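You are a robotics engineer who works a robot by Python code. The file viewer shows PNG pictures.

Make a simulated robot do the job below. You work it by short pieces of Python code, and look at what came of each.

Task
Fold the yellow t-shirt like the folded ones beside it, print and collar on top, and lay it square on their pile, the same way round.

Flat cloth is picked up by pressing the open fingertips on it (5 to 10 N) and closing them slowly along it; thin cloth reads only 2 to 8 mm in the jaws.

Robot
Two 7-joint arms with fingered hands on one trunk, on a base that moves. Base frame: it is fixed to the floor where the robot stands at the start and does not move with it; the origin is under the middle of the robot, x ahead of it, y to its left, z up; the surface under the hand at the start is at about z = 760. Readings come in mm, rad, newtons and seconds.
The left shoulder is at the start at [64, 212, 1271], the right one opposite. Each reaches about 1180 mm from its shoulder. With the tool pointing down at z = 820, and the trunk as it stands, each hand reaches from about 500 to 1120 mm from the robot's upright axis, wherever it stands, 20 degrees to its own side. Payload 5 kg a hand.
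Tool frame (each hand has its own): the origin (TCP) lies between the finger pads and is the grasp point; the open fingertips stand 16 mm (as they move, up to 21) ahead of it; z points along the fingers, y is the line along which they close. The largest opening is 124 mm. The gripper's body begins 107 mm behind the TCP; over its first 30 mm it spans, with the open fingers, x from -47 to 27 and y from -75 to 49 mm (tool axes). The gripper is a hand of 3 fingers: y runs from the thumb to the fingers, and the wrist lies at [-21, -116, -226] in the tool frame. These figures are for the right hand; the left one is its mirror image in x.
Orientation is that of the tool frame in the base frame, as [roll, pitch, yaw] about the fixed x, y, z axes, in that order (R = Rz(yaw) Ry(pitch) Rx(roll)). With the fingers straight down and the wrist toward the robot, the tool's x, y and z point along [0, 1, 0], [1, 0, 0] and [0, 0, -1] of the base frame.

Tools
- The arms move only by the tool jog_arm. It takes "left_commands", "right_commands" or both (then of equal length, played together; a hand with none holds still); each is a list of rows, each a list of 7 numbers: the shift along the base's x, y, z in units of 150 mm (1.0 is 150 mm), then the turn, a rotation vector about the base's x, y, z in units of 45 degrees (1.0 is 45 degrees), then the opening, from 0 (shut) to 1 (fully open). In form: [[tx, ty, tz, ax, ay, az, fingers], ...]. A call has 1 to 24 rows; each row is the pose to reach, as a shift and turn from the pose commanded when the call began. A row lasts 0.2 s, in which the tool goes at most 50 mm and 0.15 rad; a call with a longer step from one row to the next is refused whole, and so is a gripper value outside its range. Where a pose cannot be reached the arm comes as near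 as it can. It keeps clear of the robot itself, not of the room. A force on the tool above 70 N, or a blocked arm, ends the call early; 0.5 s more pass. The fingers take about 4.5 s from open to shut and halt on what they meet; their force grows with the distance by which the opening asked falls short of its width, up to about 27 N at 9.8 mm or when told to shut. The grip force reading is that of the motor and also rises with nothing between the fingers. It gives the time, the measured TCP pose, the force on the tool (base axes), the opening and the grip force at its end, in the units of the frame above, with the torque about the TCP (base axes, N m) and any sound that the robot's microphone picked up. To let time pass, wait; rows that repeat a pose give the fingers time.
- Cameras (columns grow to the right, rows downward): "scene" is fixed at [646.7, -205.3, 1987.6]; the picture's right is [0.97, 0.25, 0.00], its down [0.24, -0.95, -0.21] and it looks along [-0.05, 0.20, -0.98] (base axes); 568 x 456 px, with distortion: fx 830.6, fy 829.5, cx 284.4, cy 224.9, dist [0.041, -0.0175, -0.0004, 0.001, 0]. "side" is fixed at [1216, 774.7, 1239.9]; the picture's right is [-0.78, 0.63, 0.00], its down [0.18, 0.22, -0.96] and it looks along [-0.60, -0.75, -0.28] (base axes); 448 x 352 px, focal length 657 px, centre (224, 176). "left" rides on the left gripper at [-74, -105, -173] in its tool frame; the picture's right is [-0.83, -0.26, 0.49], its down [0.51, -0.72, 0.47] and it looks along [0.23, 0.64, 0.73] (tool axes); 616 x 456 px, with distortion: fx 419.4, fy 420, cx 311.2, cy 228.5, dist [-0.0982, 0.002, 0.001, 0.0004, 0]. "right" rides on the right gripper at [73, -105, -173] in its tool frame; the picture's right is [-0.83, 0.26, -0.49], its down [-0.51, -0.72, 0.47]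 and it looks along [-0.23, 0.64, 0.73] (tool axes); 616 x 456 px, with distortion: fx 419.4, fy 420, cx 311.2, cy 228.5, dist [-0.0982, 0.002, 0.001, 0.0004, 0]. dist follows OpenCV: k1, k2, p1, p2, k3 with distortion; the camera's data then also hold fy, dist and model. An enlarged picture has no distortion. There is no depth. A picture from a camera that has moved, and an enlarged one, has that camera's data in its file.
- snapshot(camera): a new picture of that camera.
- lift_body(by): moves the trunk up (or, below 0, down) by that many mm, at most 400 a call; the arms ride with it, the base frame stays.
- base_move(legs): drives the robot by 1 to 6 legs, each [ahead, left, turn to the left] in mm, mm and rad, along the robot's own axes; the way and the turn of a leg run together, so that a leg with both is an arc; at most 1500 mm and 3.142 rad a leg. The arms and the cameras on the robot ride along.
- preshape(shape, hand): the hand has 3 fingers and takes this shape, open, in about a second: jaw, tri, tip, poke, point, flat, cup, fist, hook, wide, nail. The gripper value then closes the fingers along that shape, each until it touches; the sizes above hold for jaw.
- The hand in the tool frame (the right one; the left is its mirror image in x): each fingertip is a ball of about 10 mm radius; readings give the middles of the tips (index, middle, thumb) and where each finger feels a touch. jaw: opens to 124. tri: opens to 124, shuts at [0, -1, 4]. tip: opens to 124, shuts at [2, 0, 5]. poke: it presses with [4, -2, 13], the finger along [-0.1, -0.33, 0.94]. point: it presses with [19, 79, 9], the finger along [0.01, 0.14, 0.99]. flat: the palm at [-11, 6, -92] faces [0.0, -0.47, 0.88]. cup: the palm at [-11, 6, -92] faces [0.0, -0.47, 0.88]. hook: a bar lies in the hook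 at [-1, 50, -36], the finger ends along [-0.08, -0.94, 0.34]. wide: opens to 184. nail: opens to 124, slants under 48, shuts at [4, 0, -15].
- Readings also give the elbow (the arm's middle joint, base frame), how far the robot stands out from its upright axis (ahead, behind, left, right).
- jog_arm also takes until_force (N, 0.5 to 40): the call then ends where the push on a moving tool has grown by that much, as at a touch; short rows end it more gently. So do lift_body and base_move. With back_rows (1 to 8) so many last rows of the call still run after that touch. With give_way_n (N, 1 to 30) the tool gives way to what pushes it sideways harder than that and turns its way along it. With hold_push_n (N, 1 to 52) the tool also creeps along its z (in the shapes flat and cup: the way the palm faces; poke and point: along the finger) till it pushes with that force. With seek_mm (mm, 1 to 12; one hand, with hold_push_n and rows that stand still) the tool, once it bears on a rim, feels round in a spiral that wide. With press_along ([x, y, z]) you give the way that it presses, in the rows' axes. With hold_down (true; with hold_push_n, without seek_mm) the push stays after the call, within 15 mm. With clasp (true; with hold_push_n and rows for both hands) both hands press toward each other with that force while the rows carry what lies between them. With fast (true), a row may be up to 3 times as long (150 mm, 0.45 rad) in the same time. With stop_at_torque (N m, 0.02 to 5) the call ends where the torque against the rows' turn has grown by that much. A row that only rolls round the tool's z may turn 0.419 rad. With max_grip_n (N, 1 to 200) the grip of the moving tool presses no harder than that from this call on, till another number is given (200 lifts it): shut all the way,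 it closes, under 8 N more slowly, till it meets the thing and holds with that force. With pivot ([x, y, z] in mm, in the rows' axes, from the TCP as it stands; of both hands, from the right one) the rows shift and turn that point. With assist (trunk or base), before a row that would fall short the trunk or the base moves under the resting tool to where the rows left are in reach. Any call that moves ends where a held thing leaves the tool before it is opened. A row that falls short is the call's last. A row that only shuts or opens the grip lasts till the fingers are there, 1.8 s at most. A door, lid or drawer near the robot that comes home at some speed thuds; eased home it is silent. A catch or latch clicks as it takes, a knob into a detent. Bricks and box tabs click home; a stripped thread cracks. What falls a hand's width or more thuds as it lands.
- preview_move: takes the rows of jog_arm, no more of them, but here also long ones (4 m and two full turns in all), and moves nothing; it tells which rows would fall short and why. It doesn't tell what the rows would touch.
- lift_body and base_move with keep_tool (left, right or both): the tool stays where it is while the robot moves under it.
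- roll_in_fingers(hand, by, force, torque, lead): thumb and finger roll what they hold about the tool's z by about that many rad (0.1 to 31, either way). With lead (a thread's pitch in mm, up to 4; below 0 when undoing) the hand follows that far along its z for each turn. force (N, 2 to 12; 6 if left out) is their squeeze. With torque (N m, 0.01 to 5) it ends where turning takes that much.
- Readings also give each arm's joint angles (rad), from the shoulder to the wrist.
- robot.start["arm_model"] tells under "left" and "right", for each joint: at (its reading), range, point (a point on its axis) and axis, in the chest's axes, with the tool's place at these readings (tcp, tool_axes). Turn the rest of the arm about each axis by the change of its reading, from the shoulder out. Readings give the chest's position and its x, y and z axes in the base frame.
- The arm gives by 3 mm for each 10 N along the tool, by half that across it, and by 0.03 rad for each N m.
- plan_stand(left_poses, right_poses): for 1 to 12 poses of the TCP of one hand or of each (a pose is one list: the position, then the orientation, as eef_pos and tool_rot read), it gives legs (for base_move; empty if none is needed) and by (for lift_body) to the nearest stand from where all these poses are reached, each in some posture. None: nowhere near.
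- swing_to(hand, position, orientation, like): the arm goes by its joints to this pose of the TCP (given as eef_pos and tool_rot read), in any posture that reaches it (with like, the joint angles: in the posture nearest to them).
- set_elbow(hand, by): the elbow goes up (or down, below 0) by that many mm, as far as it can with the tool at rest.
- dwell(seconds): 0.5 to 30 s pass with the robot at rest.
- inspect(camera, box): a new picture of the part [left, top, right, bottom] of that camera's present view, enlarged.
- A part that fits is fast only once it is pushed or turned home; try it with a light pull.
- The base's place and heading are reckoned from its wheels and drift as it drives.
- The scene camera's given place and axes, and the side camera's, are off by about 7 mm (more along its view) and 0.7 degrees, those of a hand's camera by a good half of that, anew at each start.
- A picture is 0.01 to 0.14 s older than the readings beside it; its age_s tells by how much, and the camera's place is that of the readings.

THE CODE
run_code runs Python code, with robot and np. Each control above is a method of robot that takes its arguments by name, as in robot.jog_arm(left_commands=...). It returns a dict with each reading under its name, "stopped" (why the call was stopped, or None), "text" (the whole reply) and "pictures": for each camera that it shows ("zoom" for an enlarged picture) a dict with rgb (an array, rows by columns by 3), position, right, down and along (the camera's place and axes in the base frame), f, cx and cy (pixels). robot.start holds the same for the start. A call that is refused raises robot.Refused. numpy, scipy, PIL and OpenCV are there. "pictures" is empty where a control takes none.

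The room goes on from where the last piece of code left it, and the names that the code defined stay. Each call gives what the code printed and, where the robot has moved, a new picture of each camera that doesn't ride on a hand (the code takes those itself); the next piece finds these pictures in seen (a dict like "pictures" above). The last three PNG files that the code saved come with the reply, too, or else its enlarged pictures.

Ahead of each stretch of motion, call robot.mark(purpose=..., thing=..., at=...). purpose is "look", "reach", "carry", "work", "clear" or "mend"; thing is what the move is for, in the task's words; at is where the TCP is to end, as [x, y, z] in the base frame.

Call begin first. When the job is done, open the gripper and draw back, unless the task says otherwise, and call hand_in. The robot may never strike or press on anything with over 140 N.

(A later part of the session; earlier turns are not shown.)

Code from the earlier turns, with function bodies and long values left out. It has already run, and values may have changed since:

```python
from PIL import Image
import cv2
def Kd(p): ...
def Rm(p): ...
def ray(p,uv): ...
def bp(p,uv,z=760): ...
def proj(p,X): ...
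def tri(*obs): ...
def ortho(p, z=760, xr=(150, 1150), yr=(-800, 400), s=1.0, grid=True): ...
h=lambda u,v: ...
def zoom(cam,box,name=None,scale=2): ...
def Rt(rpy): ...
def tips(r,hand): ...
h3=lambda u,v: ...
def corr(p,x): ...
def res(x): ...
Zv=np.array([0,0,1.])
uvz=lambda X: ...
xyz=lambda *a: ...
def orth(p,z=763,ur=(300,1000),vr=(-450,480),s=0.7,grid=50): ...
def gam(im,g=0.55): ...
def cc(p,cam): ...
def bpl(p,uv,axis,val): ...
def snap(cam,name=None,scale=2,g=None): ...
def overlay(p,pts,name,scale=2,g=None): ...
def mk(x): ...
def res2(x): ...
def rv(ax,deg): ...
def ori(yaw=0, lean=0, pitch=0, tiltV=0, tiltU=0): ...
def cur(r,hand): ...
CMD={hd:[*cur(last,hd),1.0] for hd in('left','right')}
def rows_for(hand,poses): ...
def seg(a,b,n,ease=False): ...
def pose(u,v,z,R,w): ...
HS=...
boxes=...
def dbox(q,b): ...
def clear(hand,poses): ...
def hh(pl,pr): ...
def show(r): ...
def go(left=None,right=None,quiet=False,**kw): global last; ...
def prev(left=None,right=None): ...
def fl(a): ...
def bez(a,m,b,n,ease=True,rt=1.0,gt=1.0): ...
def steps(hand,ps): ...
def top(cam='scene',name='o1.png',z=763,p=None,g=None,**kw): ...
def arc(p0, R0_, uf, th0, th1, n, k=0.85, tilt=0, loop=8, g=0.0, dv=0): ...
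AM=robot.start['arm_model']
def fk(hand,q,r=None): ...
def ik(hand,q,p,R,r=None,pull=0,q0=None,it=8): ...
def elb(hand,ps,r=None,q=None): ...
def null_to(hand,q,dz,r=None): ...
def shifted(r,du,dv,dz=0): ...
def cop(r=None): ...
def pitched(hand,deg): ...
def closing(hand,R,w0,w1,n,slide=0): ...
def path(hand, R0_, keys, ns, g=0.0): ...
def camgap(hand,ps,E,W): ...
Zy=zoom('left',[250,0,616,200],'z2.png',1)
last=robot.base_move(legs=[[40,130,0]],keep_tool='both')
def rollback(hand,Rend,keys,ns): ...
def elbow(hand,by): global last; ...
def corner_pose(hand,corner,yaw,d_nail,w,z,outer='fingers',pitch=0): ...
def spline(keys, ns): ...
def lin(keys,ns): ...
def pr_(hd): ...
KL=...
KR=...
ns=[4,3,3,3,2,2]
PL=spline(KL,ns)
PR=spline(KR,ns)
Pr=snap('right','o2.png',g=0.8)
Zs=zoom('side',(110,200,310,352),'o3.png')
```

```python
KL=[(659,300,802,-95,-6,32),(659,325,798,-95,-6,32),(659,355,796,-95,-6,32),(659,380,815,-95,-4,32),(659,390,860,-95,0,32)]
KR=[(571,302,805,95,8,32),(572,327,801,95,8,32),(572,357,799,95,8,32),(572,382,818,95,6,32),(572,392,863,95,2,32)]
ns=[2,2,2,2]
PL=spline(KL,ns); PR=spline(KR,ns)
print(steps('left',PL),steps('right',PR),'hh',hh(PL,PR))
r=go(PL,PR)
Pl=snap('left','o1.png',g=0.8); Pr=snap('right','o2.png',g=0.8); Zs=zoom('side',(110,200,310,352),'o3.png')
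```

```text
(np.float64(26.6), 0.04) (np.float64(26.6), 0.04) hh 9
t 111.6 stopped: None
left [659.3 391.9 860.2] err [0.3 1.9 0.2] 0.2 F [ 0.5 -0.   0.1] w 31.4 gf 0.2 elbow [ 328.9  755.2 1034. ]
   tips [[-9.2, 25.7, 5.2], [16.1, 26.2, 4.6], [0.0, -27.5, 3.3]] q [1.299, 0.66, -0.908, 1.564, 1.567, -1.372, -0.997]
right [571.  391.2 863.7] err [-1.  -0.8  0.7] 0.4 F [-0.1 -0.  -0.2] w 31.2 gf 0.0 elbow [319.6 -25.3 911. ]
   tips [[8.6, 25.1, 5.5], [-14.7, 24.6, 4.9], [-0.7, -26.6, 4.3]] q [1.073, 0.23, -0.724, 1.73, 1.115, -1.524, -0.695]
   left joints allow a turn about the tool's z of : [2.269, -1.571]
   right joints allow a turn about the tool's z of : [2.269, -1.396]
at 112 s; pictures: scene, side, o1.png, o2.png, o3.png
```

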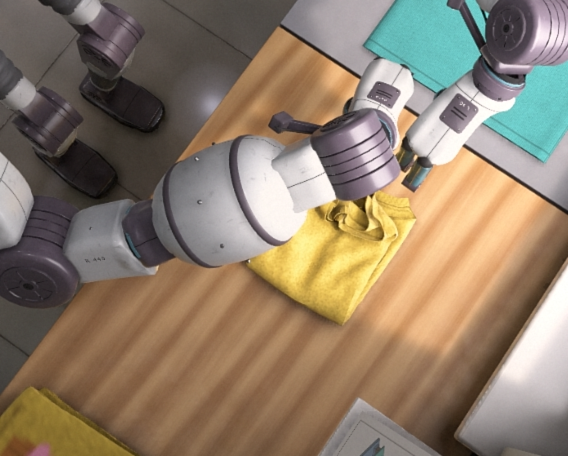

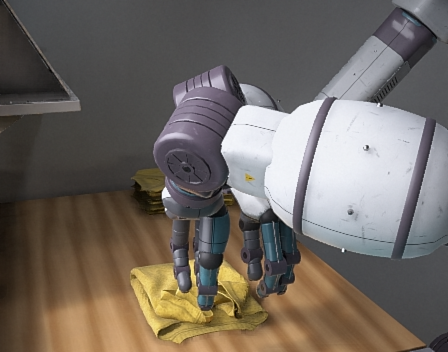

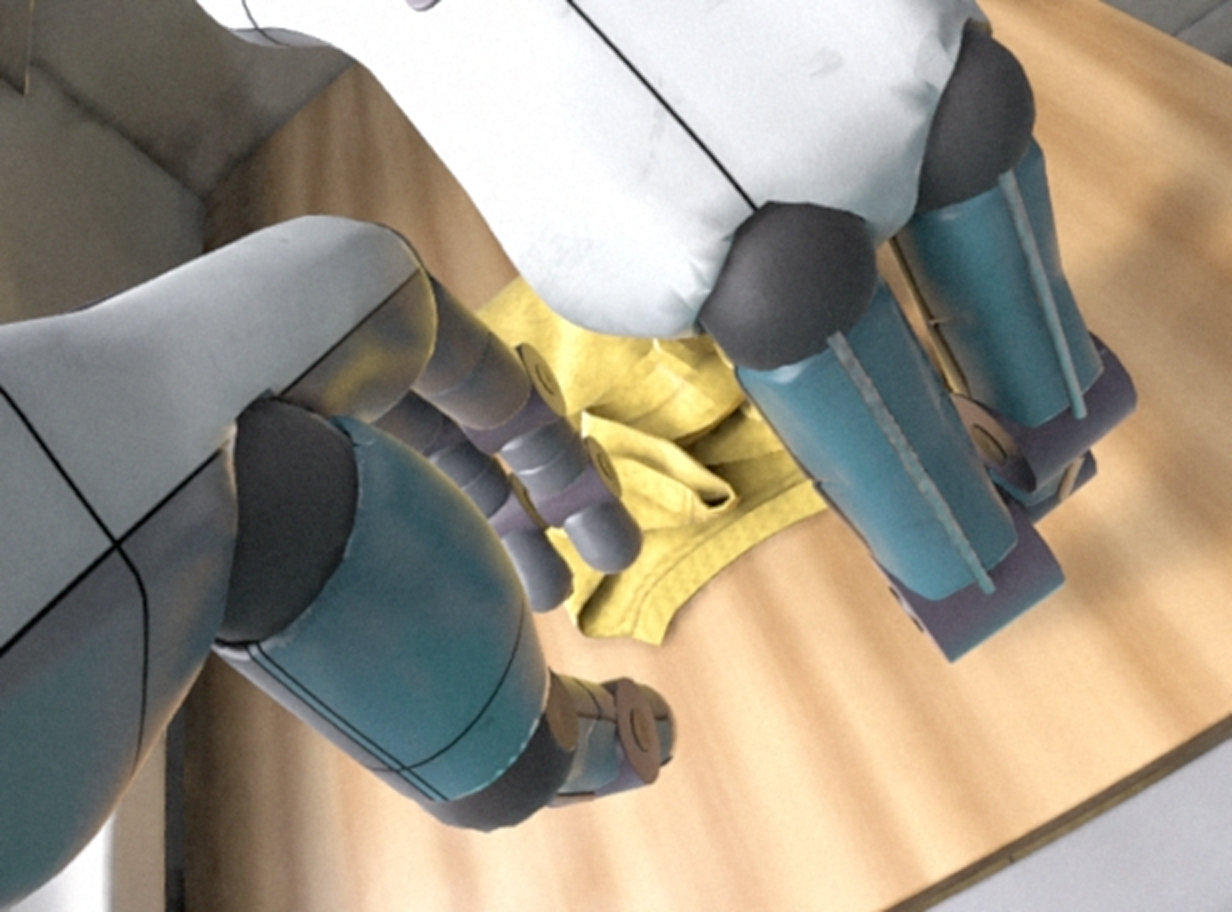

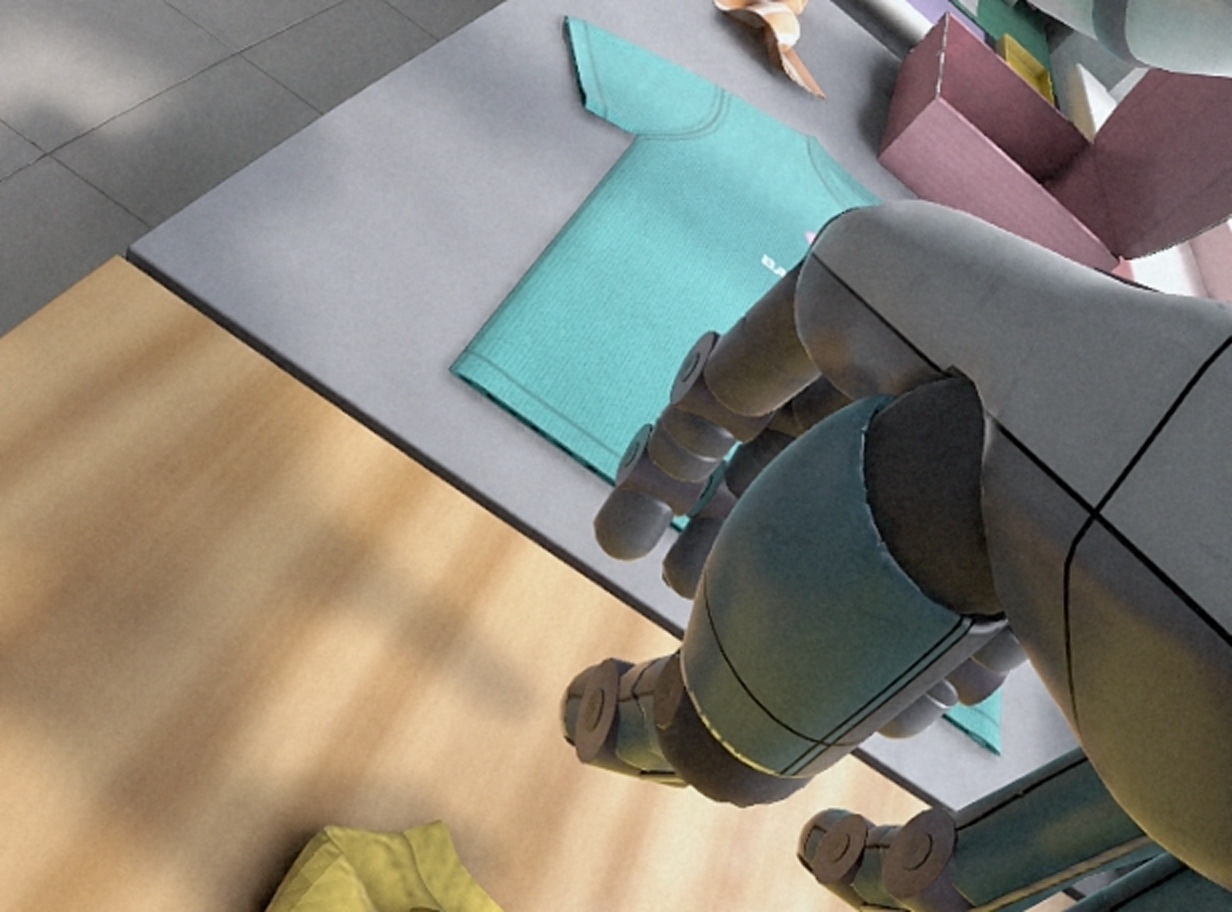

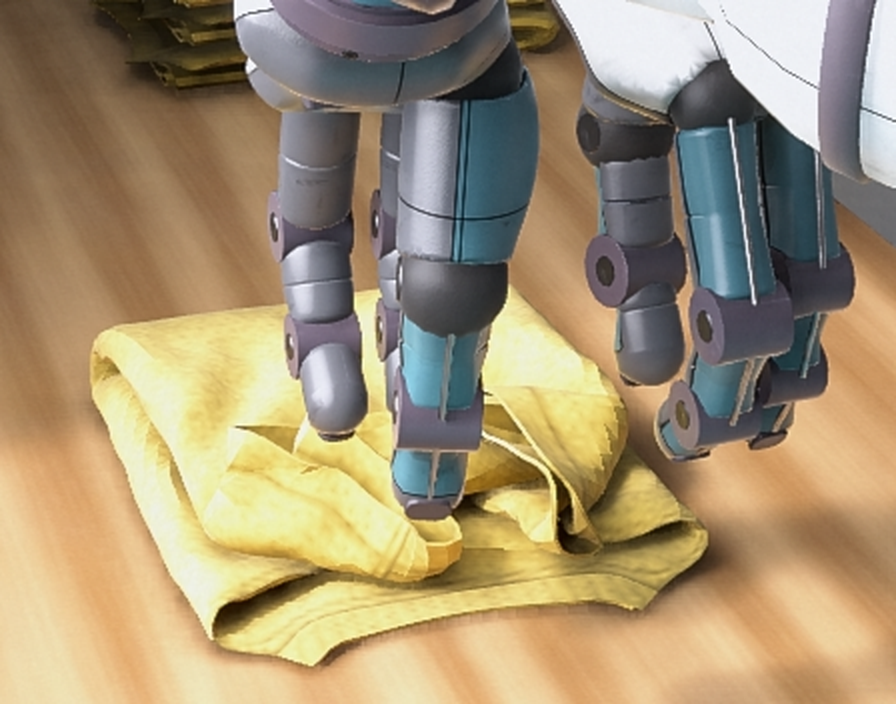

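```python
Za=zoom('scene',(315,170,425,260),'o1.png')
top('scene','o2.png',z=785,ur=(500,730),vr=(100,380),s=0.25,grid=20,p=zoom('scene',(240,150,440,340)))
Zl=zoom('left',(240,130,440,330),'o3.png')
```

```text
at 112 s; pictures: o1.png, o2.png, o3.png
```

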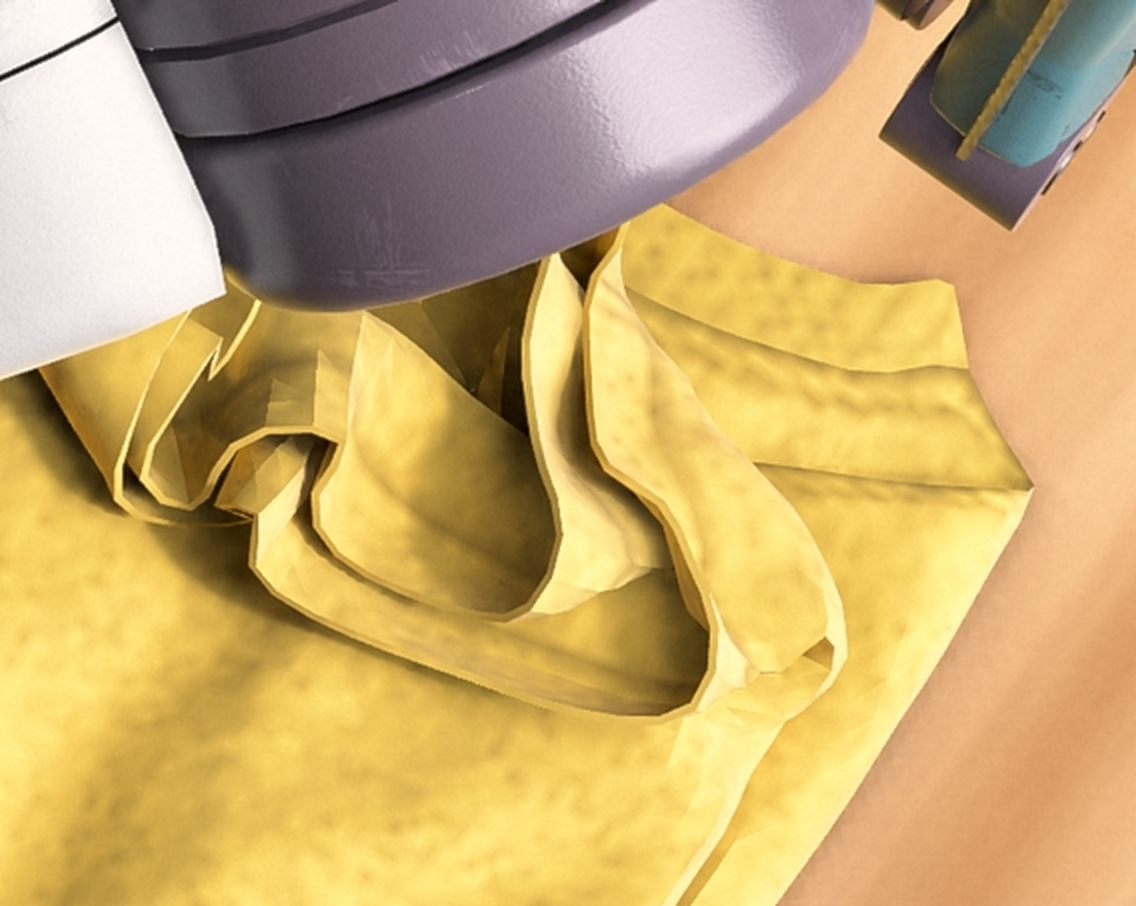

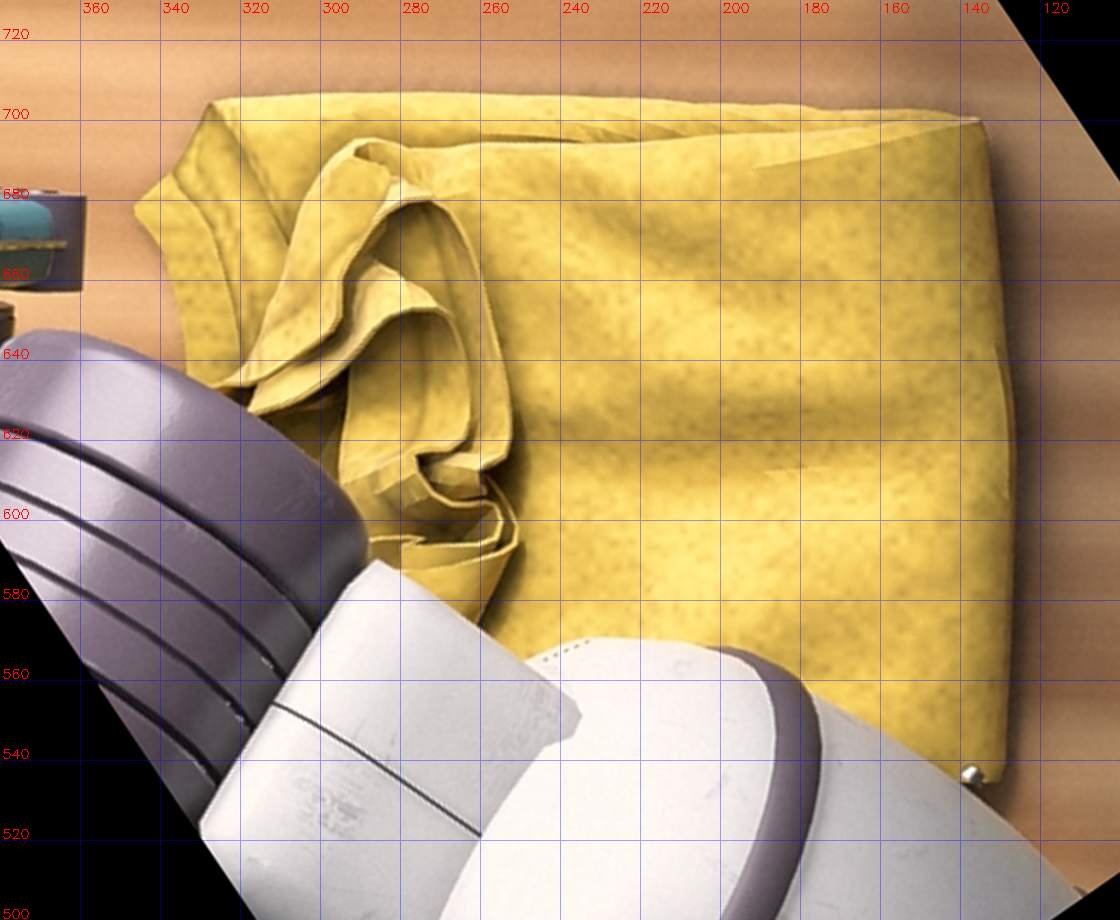

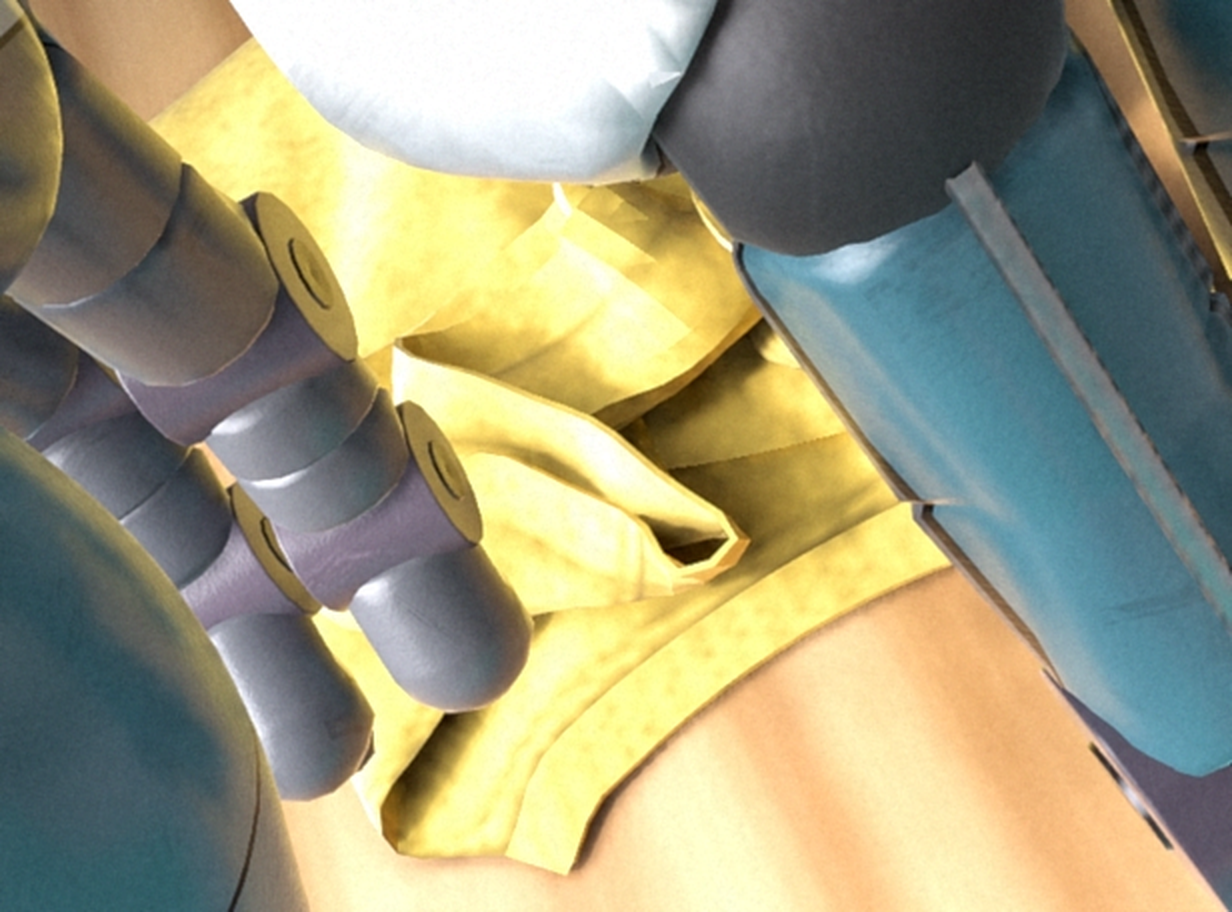

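```python
for hd in ('left','right'):
    print(hd, np.array(AM[hd]['range']).round(2).tolist()); print(np.array(AM[hd]['point']).round().tolist(), AM[hd]['at'])
print(HS); print(boxes)
print(last['robot x, y, heading'], uvz(np.r_[last['robot x, y, heading'][:2],0]), last['stands out'], last['chest position'], last['chest axes'])
st0=robot.start
print({k:st0[k] for k in st0 if k not in('pictures','text','arm_model')})
```

```text
left [[-1.15, 2.97], [-0.4, 2.57], [-2.57, 2.57], [0.03, 2.51], [-2.86, 2.86], [-2.01, 2.01], [-3.0, 3.0]]
[[20.0, 128.0, 0.0], [20.0, 212.0, 0.0], [137.0, 270.0, -58.0], [431.0, 393.0, -168.0], [500.0, 330.0, -55.0], [573.0, 179.0, 194.0], [621.0, 180.0, 167.0]] [1.11073, 0.41958, -0.4379, 1.92161, 0.40265, -1.76558, 0.53843]
right [[-1.15, 2.97], [-0.4, 2.57], [-2.57, 2.57], [0.03, 2.51], [-2.86, 2.86], [-2.01, 2.01], [-3.0, 3.0]]
[[20.0, -128.0, 0.0], [20.0, -212.0, 0.0], [100.0, -262.0, -108.0], [315.0, -381.0, -339.0], [360.0, -353.0, -203.0], [382.0, -276.0, 86.0], [430.0, -276.0, 60.0]] [0.63565, 0.35919, 0.02566, 2.45882, 0.36949, -1.97467, 0.28135]
{'right': [((-21, -116, -226), 68), ((-15, -85, -185), 42), ((-10, -50, -140), 42), ((-10, -5, -115), 38), ((-10, 30, -100), 30), ((-10, -50, -90), 28), ((-3, 35, -50), 30), ((0, -45, -45), 20), ((73, -105, -173), 25)], 'left': [((21, -116, -226), 68), ((15, -85, -185), 42), ((10, -50, -140), 42), ((10, -5, -115), 38), ((10, 30, -100), 30), ((10, -50, -90), 28), ((3, 35, -50), 30), ((0, -45, -45), 20), ((-73, -105, -173), 25)]}
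{'shelf': ((753, -390, 1041), (960, 53, 1400)), 'sill': ((908, 95, 802), (1100, 900, 827)), 'wallR': ((-600, -600, 0), (1000, -380, 2500)), 'wallB': ((948, -400, 0), (1100, 125, 2500)), 'table': ((355, -380, 700), (950, 900, 762)), 'pile': ((378, -350, 760), (606, -170, 819)), 'brk': ((835, -20, 930), (950, 50, 1041))}
[40.8, 274.8, -0.331] [-50.9 273.1   0. ] [800.0, 260.0, 580.0, 380.0] [83.9, 258.6, 1278.6] [[0.8619, -0.2941, -0.413], [0.323, 0.9464, 0.0001], [0.3908, -0.1335, 0.9107]]
{'stopped': None, 't': 0.0, 'left_eef_pos': [762.0, 159.0, 993.5], 'left_tool_rot': [-3.134, -0.003, 1.574], 'left_wrist_force': [0.0, 0.0, 0.0], 'left_wrist_torque': [0.0, 0.0, 0.0], 'left_grip_width': 123.6, 'left_grasp_force': 0.1, 'left_shape': 'jaw', 'left_fingertips': [[-8.9, 70.5, 4.3], [15.9, 71.1, 5.6], [-0.6, -71.9, 2.4]], 'left_joint angles': [1.11, 0.419, -0.438, 1.922, 0.403, -1.766, 0.539], 'left_elbow': [370.0, 392.9, 948.9], 'right_eef_pos': [545.9, -253.5, 975.6], 'right_tool_rot': [3.136, 0.0, 1.576], 'right_wrist_force': [0.0, 0.0, 0.0], 'right_wrist_torque': [0.0, 0.0, 0.0], 'right_grip_width': 123.6, 'right_grasp_force': 0.0, 'right_shape': 'jaw', 'right_fingertips': [[8.9, 70.2, 5.0], [-16.1, 71.8, 4.4], [0.8, -72.3, 1.6]], 'right_joint angles': [0.635, 0.36, 0.026, 2.459, 0.37, -1.974, 0.281], 'right_elbow': [193.1, -381.2, 841.0], 'trunk travel left (down, up)': [-463.0, 101.0], 'robot x, y, heading': [-0.6, -0.3, -0.001], 'stands out': [860.0, 260.0, 480.0, 460.0], 'chest position': [45.8, -0.1, 1279.3], 'chest axes': [[0.9111, 0.0, -0.4123], [0.0, 1.0, 0.0], [0.4123, 0.0, 0.9111]]}
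at 112 s; pictures: none, as the robot has not moved
```

```python
def based(r,du,dv,dth):
    s=dict(r); b=np.r_[r['robot x, y, heading'][:2],0]; Rz_=rv(Zv,dth)
    s['chest position']=b+xyz(du,dv,0)+Rz_@(np.array(r['chest position'])-b)
    s['chest axes']=(Rz_@np.array(r['chest axes']).T).T
    return s
def carried(r,du,dv,dth,p,R):
    b=np.r_[r['robot x, y, heading'][:2],0]; Rz_=rv(Zv,dth)
    return b+xyz(du,dv,0)+Rz_@(p-b),Rz_@R
def mkeys(p,R,w=32):
    y=uvz(R[:,1]); return (*uvz(p),np.degrees(np.arctan2(y[1],y[0])),np.degrees(np.arcsin(y[2])),w)
RNG=np.array(AM['left']['range'])
for du,dv,dth in [(0,0,-30),(0,-100,-20),(0,-150,0),(0,-150,-10),(0,-150,-20),(0,-200,0),(0,-200,-10),(-100,-150,-10),(-100,-150,-20),(-150,-200,0),(-150,-200,-10),(-100,-100,-20)]:
    s=based(last,du,dv,dth); p,R=carried(last,du,dv,dth,*cur(last,'left'))
    K=[mkeys(p,R),(617,150,830,-88,0,50),(617,150,782,-88,0,50),(617,180,900,-88,0,0),(617,200,1040,-80,0,0),(630,-40,1060,-35,0,0),(625,-258,1045,3,0,0),(500,-260,930,3,15,0),(405,-262,845,3,35,0),(330,-262,850,3,10,30)]
    ns=[5,2,3,4,7,7,4,4,3]; ps=spline(K,ns); E,Q,W=elb('left',ps,s)
    idx=np.cumsum(ns)-1
    cg=camgap('left',ps,E,W)
    print((du,dv,dth),'min j2',Q[:,1].min().round(2),'max|j6|',abs(Q[:,5]).max().round(2),'j4',Q[:,3].min().round(2),Q[:,3].max().round(2),'cam',min(cg),'Ez',E[:,2].min().round(),'Eend',E[idx[7]].round(),'q',Q[idx[5]].round(2).tolist(),Q[idx[7]].round(2).tolist())
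```

```text
(0, 0, -30) min j2 -0.17 max|j6| 2.15 j4 1.3 2.12 cam 85 Ez 982.0 Eend [ 391.  134. 1011.] q [1.67, 0.02, -1.06, 1.3, 0.4, -1.91, 1.43] [1.41, -0.16, -1.65, 1.42, -0.15, -2.13, 1.86]
(0, -100, -20) min j2 -0.15 max|j6| 2.2 j4 1.47 2.1 cam 82 Ez 963.0 Eend [ 409.  125. 1002.] q [1.64, 0.02, -1.11, 1.47, 0.44, -1.94, 1.41] [1.4, -0.14, -1.75, 1.63, -0.17, -2.18, 1.86]
(0, -150, 0) min j2 -0.34 max|j6| 2.11 j4 1.36 1.93 cam 77 Ez 974.0 Eend [ 370.  145. 1013.] q [1.66, -0.27, -1.21, 1.36, 0.46, -1.84, 1.33] [1.4, -0.34, -1.91, 1.63, -0.16, -2.08, 1.84]
(0, -150, -10) min j2 -0.2 max|j6| 2.18 j4 1.49 2.04 cam 79 Ez 962.0 Eend [ 399.  131. 1003.] q [1.64, -0.08, -1.16, 1.49, 0.46, -1.91, 1.38] [1.4, -0.19, -1.84, 1.7, -0.18, -2.16, 1.85]
(0, -150, -20) min j2 -0.06 max|j6| 2.25 j4 1.61 2.13 cam 81 Ez 950.0 Eend [426. 115. 993.] q [1.61, 0.11, -1.09, 1.61, 0.46, -1.98, 1.42] [1.39, -0.04, -1.77, 1.77, -0.21, -2.23, 1.85]
(0, -200, 0) min j2 -0.25 max|j6| 2.15 j4 1.5 1.96 cam 76 Ez 961.0 Eend [ 385.  138. 1004.] q [1.64, -0.17, -1.2, 1.5, 0.48, -1.87, 1.34] [1.4, -0.24, -1.92, 1.77, -0.2, -2.12, 1.83]
(0, -200, -10) min j2 -0.11 max|j6| 2.22 j4 1.62 2.06 cam 78 Ez 950.0 Eend [413. 123. 995.] q [1.62, 0.02, -1.14, 1.62, 0.48, -1.94, 1.38] [1.4, -0.1, -1.85, 1.83, -0.22, -2.2, 1.84]
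(-100, -150, -10) min j2 -0.12 max|j6| 2.01 j4 1.23 1.76 cam 76 Ez 977.0 Eend [ 319.  166. 1008.] q [1.7, -0.09, -1.13, 1.23, 0.48, -1.73, 1.25] [1.42, -0.11, -1.74, 1.61, -0.21, -1.97, 1.77]
(-100, -150, -20) min j2 0.04 max|j6| 2.08 j4 1.38 1.86 cam 78 Ez 965.0 Eend [348. 156. 997.] q [1.67, 0.12, -1.07, 1.38, 0.47, -1.81, 1.29] [1.4, 0.05, -1.66, 1.7, -0.24, -2.04, 1.77]
(-150, -200, 0) min j2 -0.23 max|j6| 1.89 j4 1.05 1.72 cam 68 Ez 991.0 Eend [ 256.  181. 1016.] q [1.75, -0.23, -1.17, 1.05, 0.52, -1.57, 1.14] [1.44, -0.14, -1.77, 1.6, -0.21, -1.83, 1.74]
(-150, -200, -10) min j2 -0.01 max|j6| 1.96 j4 1.22 1.81 cam 72 Ez 976.0 Eend [ 286.  176. 1003.] q [1.72, -0.01, -1.12, 1.22, 0.51, -1.67, 1.19] [1.41, 0.02, -1.68, 1.68, -0.24, -1.9, 1.73]
(-100, -100, -20) min j2 -0.05 max|j6| 2.04 j4 1.23 1.83 cam 78 Ez 978.0 Eend [ 335.  160. 1007.] q [1.7, 0.02, -1.09, 1.23, 0.45, -1.76, 1.29] [1.42, -0.05, -1.66, 1.56, -0.2, -2.01, 1.79]
at 112 s; pictures: none, as the robot has not moved
```

```python
ims=[]
names=['S','D','L','R_','A_','B_','C_','Zp','Zq','Zt','p','Zz','Zr','Zy','Zx','Zb']
for n in names:
    a=globals()[n]['rgb']; a=cv2.resize(gam(a,0.8),(308,228)); a=a.copy(); cv2.putText(a,n,(4,16),0,0.6,(255,0,0),2); ims.append(a)
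Image.fromarray(np.vstack([np.hstack(ims[i:i+4]) for i in range(0,16,4)])).save('o1.png')
snap('side','o2.png',scale=3,g=0.7)
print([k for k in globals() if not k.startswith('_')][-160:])
```

```text
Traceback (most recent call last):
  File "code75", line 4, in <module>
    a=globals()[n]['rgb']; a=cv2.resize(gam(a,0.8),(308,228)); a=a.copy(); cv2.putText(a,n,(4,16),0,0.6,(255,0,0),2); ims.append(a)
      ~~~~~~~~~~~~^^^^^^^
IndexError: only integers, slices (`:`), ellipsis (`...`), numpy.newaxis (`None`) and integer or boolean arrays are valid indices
at 112 s; pictures: none, as the robot has not moved
```

```python
ims=[]
names=[k for k,v in globals().items() if isinstance(v,dict) and 'rgb' in v]
allp=[(n,globals()[n]) for n in names]+[(d+'.'+k,v) for d in ('P','P1','pics') for k,v in globals()[d].items() if isinstance(v,dict) and 'rgb' in v]
for n,pp in allp:
    a=cv2.resize(gam(pp['rgb'],0.8),(231,171)).copy(); cv2.putText(a,n,(4,16),0,0.6,(255,0,0),2); ims.append(a)
while len(ims)%6: ims.append(np.zeros_like(ims[0]))
Image.fromarray(np.vstack([np.hstack(ims[i:i+6]) for i in range(0,len(ims),6)])).save('o1.png')
snap('side','o2.png',scale=3,g=0.7)
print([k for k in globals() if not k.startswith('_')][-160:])
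```

```text
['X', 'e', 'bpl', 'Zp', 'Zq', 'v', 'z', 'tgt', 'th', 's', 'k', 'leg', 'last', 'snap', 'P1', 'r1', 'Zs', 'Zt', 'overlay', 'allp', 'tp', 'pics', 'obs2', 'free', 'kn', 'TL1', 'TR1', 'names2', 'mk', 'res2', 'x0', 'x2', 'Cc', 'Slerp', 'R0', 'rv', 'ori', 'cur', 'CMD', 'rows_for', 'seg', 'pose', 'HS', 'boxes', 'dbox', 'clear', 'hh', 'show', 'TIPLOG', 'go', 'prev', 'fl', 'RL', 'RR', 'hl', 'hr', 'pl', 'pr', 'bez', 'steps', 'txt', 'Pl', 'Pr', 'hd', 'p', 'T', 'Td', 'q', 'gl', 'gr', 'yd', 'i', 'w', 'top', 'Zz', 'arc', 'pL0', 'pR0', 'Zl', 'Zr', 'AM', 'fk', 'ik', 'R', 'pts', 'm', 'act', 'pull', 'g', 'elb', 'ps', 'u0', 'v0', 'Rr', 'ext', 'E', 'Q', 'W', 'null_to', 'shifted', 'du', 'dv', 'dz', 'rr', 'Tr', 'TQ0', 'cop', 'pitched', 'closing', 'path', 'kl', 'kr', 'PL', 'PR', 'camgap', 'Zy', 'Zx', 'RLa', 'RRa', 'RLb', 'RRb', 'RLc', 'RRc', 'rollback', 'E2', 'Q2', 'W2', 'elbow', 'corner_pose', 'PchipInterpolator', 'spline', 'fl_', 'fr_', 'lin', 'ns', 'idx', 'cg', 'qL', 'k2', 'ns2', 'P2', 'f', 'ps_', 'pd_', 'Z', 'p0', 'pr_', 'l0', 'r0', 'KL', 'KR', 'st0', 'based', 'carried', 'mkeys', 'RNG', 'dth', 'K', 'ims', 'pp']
at 112 s; pictures: o1.png, o2.png
```

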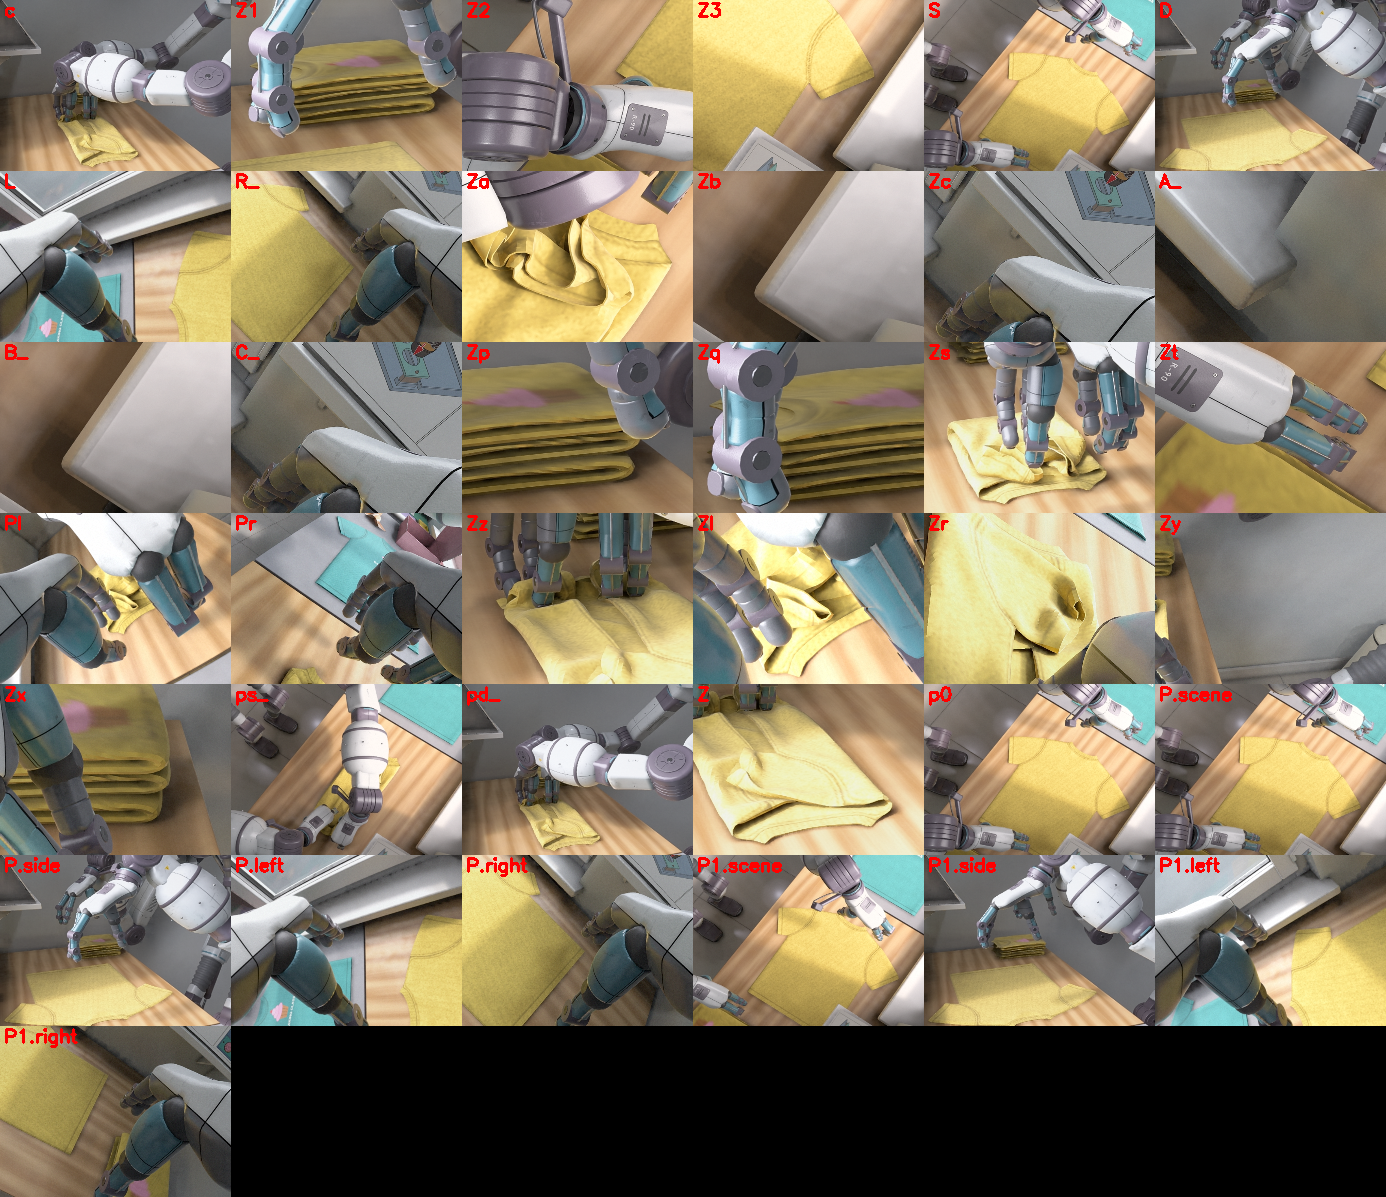

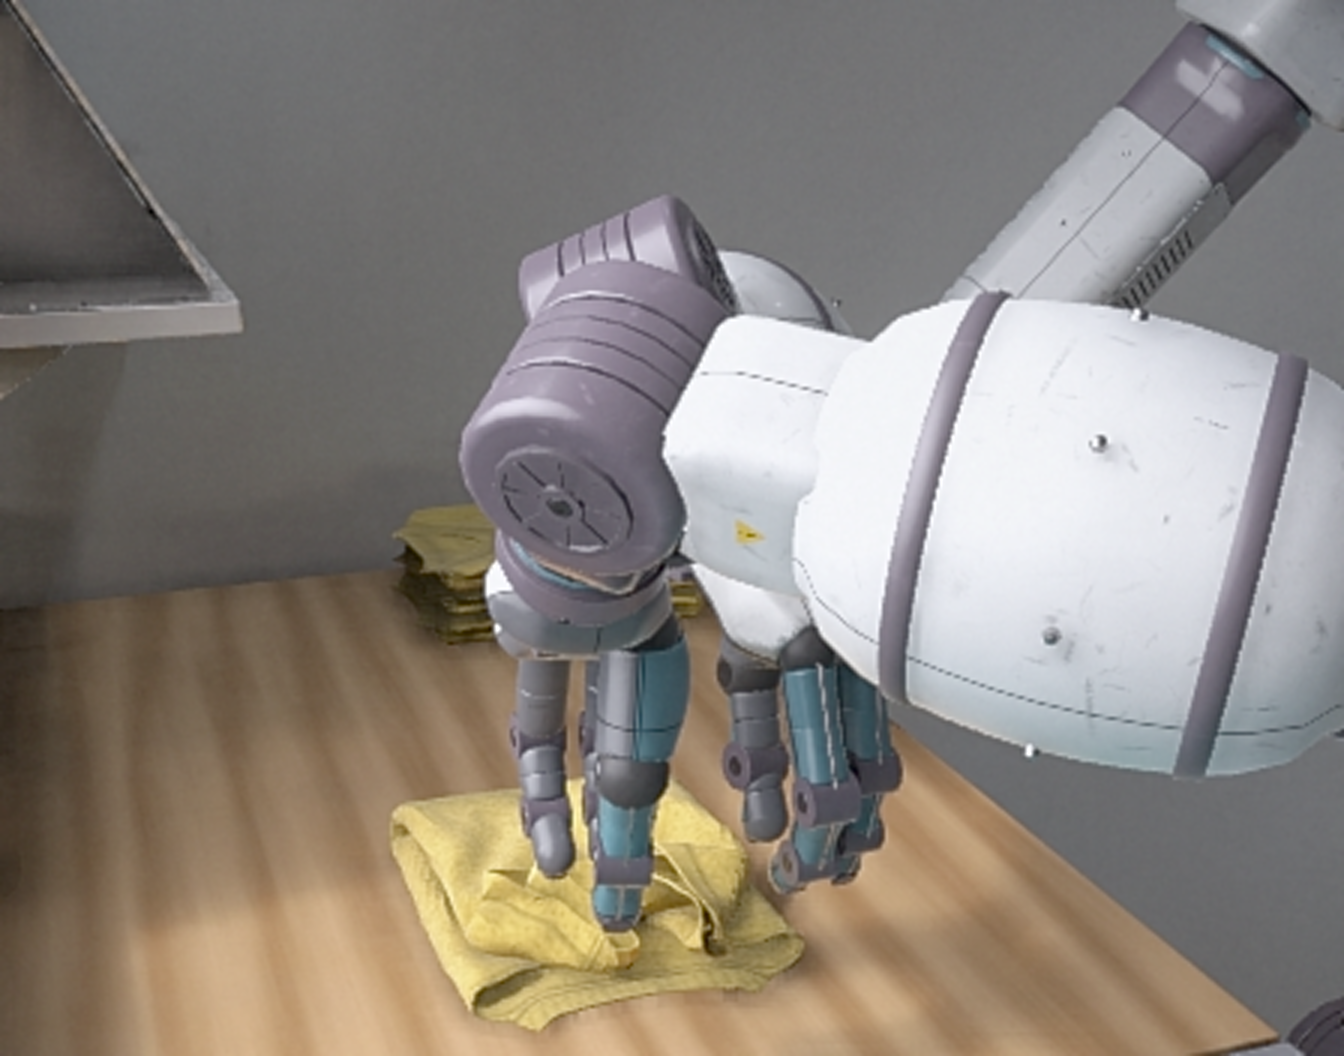

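```python
def family(hand,q,p,R,r):
    q=ik(hand,q,p,R,r,it=15); out=[]
    for sg in (1,-1):
        qq=q.copy(); npv=None
        for k in range(60):
            pc,Rc,pts,axs=fk(hand,qq,r)
            out.append((qq.copy(),uvz(pts[3])))
            J=np.vstack([np.cross(axs,(pc-pts)/1000).T,0.3*axs.T]); n=np.linalg.svd(J)[2][-1]
            if npv is None: n=n*np.sign(n[2])*sg
            elif n@npv<0: n=-n
            npv=n; qq=ik(hand,qq+0.04*n,p,R,r,it=2)
    return out
def margin(q): return np.minimum(q-RNG[:,0],RNG[:,1]-q)
for du,dv,dth in [(0,-150,-10),(-80,-150,-10),(-80,-150,-20),(-80,-200,-10),(-130,-150,-15),(-130,-180,-10),(-180,-150,-15)]:
    s=based(last,du,dv,dth); print((du,dv,dth))
    for k in [(625,-258,1045,3,0),(420,-262,850,3,20),(335,-262,850,3,0)]:
        F=family('left',[1.5,0,-1.4,1.5,0.2,-1.9,1.5],xyz(*k[:3]),ori(k[3],0,k[4]),s)
        F=[f for f in F if f[0][1]>-0.3]
        b=max(F,key=lambda f:margin(f[0]).min())
        print('   ',k,'margin',margin(b[0]).min().round(2),b[0].round(2).tolist(),b[1].round())
```

```text
(0, -150, -10)
    (625, -258, 1045, 3, 0) margin 0.39 [2.06, -0.01, -1.64, 1.49, 1.0, -1.6, 1.73] [ 512.  199. 1298.]
    (420, -262, 850, 3, 20) margin 0.18 [0.8, -0.22, -1.21, 1.74, -0.74, -1.83, 1.15] [202. 155. 847.]
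    (335, -262, 850, 3, 0) margin 0.18 [1.81, -0.22, -1.87, 1.82, 0.85, -1.81, 2.31] [ 467.  107. 1173.]
(-80, -150, -10)
    (625, -258, 1045, 3, 0) margin 0.38 [2.0, -0.02, -1.57, 1.29, 0.93, -1.54, 1.54] [ 431.  194. 1271.]
    (420, -262, 850, 3, 20) margin 0.23 [0.94, -0.18, -1.16, 1.66, -0.59, -1.78, 1.2] [186. 164. 872.]
    (335, -262, 850, 3, 0) margin 0.27 [1.8, -0.13, -1.84, 1.74, 0.8, -1.74, 2.16] [ 404.  144. 1170.]
(-80, -150, -20)
    (625, -258, 1045, 3, 0) margin 0.58 [2.2, 0.18, -1.86, 1.43, 1.16, -1.41, 1.72] [ 460.  189. 1357.]
    (420, -262, 850, 3, 20) margin 0.3 [2.03, -0.1, -2.16, 1.75, 0.78, -1.71, 2.43] [ 420.   67. 1269.]
    (335, -262, 850, 3, 0) margin 0.38 [1.98, -0.02, -1.98, 1.83, 0.97, -1.62, 2.36] [ 436.   98. 1249.]
(-80, -200, -10)
    (625, -258, 1045, 3, 0) margin 0.49 [2.06, 0.09, -1.66, 1.42, 1.0, -1.5, 1.6] [ 441.  194. 1298.]
    (420, -262, 850, 3, 20) margin 0.27 [0.81, -0.13, -1.06, 1.78, -0.68, -1.72, 1.07] [142. 144. 841.]
    (335, -262, 850, 3, 0) margin 0.33 [1.9, -0.07, -1.92, 1.87, 0.86, -1.68, 2.26] [ 421.  123. 1211.]
(-130, -150, -15)
    (625, -258, 1045, 3, 0) margin 0.47 [2.0, 0.07, -1.58, 1.22, 0.94, -1.5, 1.48] [ 399.  186. 1273.]
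    (420, -262, 850, 3, 20) margin 0.31 [1.92, -0.08, -2.04, 1.64, 0.62, -1.7, 2.22] [ 373.  121. 1220.]
    (335, -262, 850, 3, 0) margin 0.37 [1.9, -0.03, -1.9, 1.72, 0.88, -1.62, 2.18] [ 381.  142. 1214.]
(-130, -180, -10)
    (625, -258, 1045, 3, 0) margin 0.42 [1.99, 0.02, -1.56, 1.22, 0.92, -1.49, 1.45] [ 386.  183. 1269.]
    (420, -262, 850, 3, 20) margin 0.3 [1.9, -0.1, -2.02, 1.67, 0.57, -1.7, 2.18] [ 366.  130. 1207.]
    (335, -262, 850, 3, 0) margin 0.35 [1.85, -0.05, -1.86, 1.75, 0.81, -1.66, 2.12] [ 371.  153. 1190.]
(-180, -150, -15)
    (625, -258, 1045, 3, 0) margin 0.44 [2.0, 0.03, -1.58, 1.05, 0.95, -1.42, 1.37] [ 343.  168. 1272.]
    (420, -262, 850, 3, 20) margin 0.37 [1.89, -0.03, -1.99, 1.56, 0.56, -1.64, 2.12] [ 329.  142. 1204.]
    (335, -262, 850, 3, 0) margin 0.42 [1.87, 0.01, -1.85, 1.65, 0.83, -1.59, 2.06] [ 336.  162. 1199.]
at 112 s; pictures: none, as the robot has not moved
```

```python
Image.fromarray(cv2.resize(gam(Zy['rgb'],0.8),None,fx=2,fy=2,interpolation=cv2.INTER_CUBIC)).save('o1.png')
print(uvz(Zy['position']),uvz(Zy['along']))
for q in [(615,455),(615,330),(615,0),(500,455),(130,455),(400,400)]:
    print(q,bpl(Zy,q,2,0),bpl(Zy,q,1,-390))
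for qq in ([-0.2,0.15,0,1.5,0,-0.6,0],[-0.1,0.15,0,1.3,0,-0.4,0],[0,0.15,-0.1,1.2,0.2,-0.5,0],[0.1,0.15,-0.1,1.0,0.2,-0.3,0]):
    p_,R_2,pts,ax=fk('right',qq,last); print(qq,uvz(p_),'z',uvz(R_2[:,2]).round(2),'y',uvz(R_2[:,1]).round(2),'E',uvz(pts[3]),'W',uvz(pts[5]))
```

```text
[ 465.3  335.6 1061.5] [-0.2 -0.6 -0.8]
(615, 455) [-865.8 -230.6    0. ] [-1240.5  -390.   -298.9]
(615, 330) [-1158.7  -587.8     0. ] [-810.8 -390.   227.4]
(615, 0) [-3078.5 -2928.8     0. ] [-322.4 -390.   825.6]
(500, 455) [-603.6 -267.1    0. ] [-821.7 -390.  -216.6]
(130, 455) [ 183.8 -376.6    0. ] [ 178.5 -390.   -20. ]
(400, 400) [-458.5 -439.8    0. ] [-399.2 -390.    68.2]
[-0.2, 0.15, 0, 1.5, 0, -0.6, 0] [107.7 -28.1 302.7] z [-0.4 -0.1 -0.9] y [ 0.9  0.  -0.4] E [-233.8  -11.9  865.9] W [ 82.3 -21.1 555.7]
[-0.1, 0.15, 0, 1.3, 0, -0.4, 0] [142.2 -40.8 254.7] z [-0.3 -0.1 -0.9] y [ 1.   0.  -0.3] E [-192.2  -11.8  843.2] W [ 91.7 -33.9 503.9]
[0, 0.15, -0.1, 1.2, 0.2, -0.5, 0] [153.5  35.8 229.7] z [-0.4  0.  -0.9] y [ 0.9  0.  -0.4] E [-148.9   -8.1  824.3] W [130.7   3.  480.9]
[0.1, 0.15, -0.1, 1.0, 0.2, -0.3, 0] [191.   11.6 193.1] z [-0.3  0.  -1. ] y [ 1.  -0.  -0.3] E [-103.6   -8.   810.2] W [141.6 -12.8 441.4]
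at 112 s; pictures: o1.png
```

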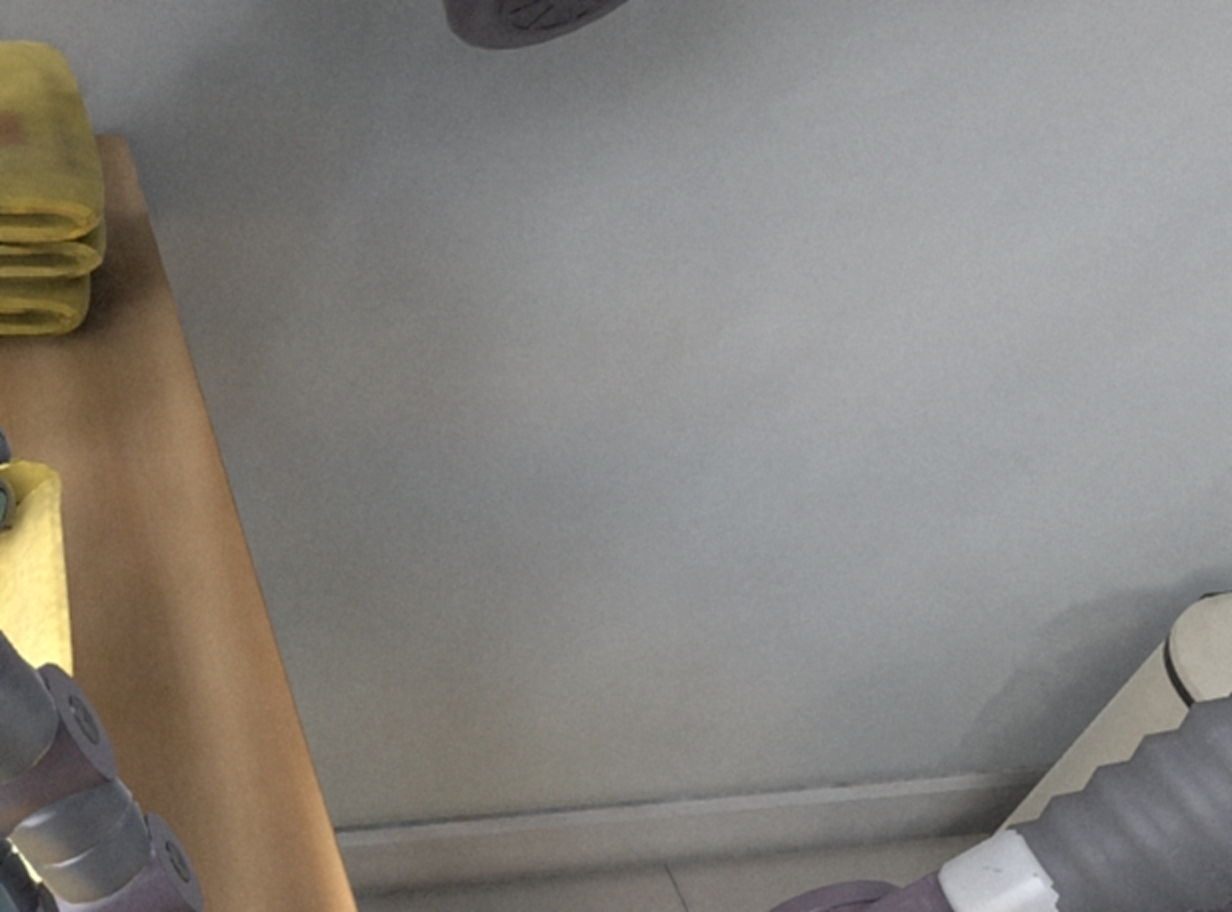

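```python
KL=[mkeys(*CMD['left'][:2],32),(655,375,872,-94,0,34),(632,255,868,-92,-2,38),(616,146,822,-90,-3,40)]
PL=spline(KL,[4,7,7])
KR=[mkeys(*CMD['right'][:2],32),(520,320,885,80,8,32),(420,170,870,45,26,32),(325,50,815,15,46,32)]
PR=spline(KR,[5,6,7])
print(steps('left',PL),steps('right',PR),'hh',[hh([a],[b]) for a,b in zip(PL,PR)],clear('left',PL),clear('right',PR))
for hd,ps in (('left',PL),('right',PR)):
    E,Q,W=elb(hd,ps); print(hd,np.c_[E.round(),W.round()][::3],Q[::3].round(2).tolist(),Q[-1].round(2).tolist(),camgap(hd,ps,E,W))
prev(PL,PR)
```

```text
(np.float64(21.3), 0.008) (np.float64(33.3), 0.129) hh [21, 33, 44, 55, 68, 77, 88, 102, 118, 134, 150, 165, 180, 195, 210, 224, 238, 251] {'table': 78} {}
left [[ 330.  755. 1034.  689.  502. 1090.]
 [ 333.  752. 1034.  684.  489. 1097.]
 [ 344.  733. 1028.  674.  446. 1098.]
 [ 362.  698. 1021.  661.  381. 1098.]
 [ 374.  666. 1013.  651.  329. 1092.]
 [ 382.  632. 1002.  642.  280. 1071.]] [[1.3, 0.66, -0.91, 1.57, 1.56, -1.37, -0.98], [1.31, 0.65, -0.91, 1.6, 1.55, -1.36, -0.93], [1.31, 0.6, -0.94, 1.63, 1.5, -1.34, -0.85], [1.33, 0.52, -0.98, 1.65, 1.42, -1.32, -0.73], [1.34, 0.45, -1.02, 1.64, 1.35, -1.31, -0.65], [1.33, 0.38, -1.06, 1.61, 1.28, -1.27, -0.6]] [1.32, 0.33, -1.09, 1.57, 1.24, -1.25, -0.57] [71, 72, 73, 73, 75, 76, 78, 80, 82, 84, 86, 87, 89, 90, 91, 92, 93, 94]
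right [[ 313.  -35.  907.  592.  257. 1090.]
 [ 264.  -82.  886.  538.  196. 1095.]
 [ 163. -144.  863.  453.  114. 1077.]
 [ -14. -191.  862.  329.   29. 1036.]
 [-177. -172.  896.  226.  -13.  990.]
 [-287. -142.  956.  142.  -31.  932.]] [[1.06, 0.25, -0.71, 1.78, 1.11, -1.53, -0.65], [0.94, 0.35, -0.62, 1.97, 1.08, -1.48, -0.51], [0.7, 0.47, -0.47, 2.2, 0.99, -1.33, -0.37], [0.27, 0.57, -0.2, 2.42, 0.85, -1.03, -0.27], [-0.13, 0.5, 0.01, 2.5, 0.75, -0.69, -0.31], [-0.42, 0.43, 0.09, 2.47, 0.77, -0.27, -0.43]] [-0.53, 0.43, 0.06, 2.4, 0.78, 0.04, -0.48] [78, 81, 84, 87, 91, 95, 99, 102, 105, 107, 108, 108, 109, 109, 109, 109, 109, 109]
every row is in reach
left fingertips at the last pose, as now bent (base frame): [[614.0, -83.0, 816.0], [638.0, -91.0, 817.0], [640.0, -36.0, 819.0]]
right fingertips at the last pose, as now bent (base frame): [[345.0, -52.0, 830.0], [343.0, -76.0, 830.0], [307.0, -58.0, 794.0]]
at 112 s; pictures: scene, side
```

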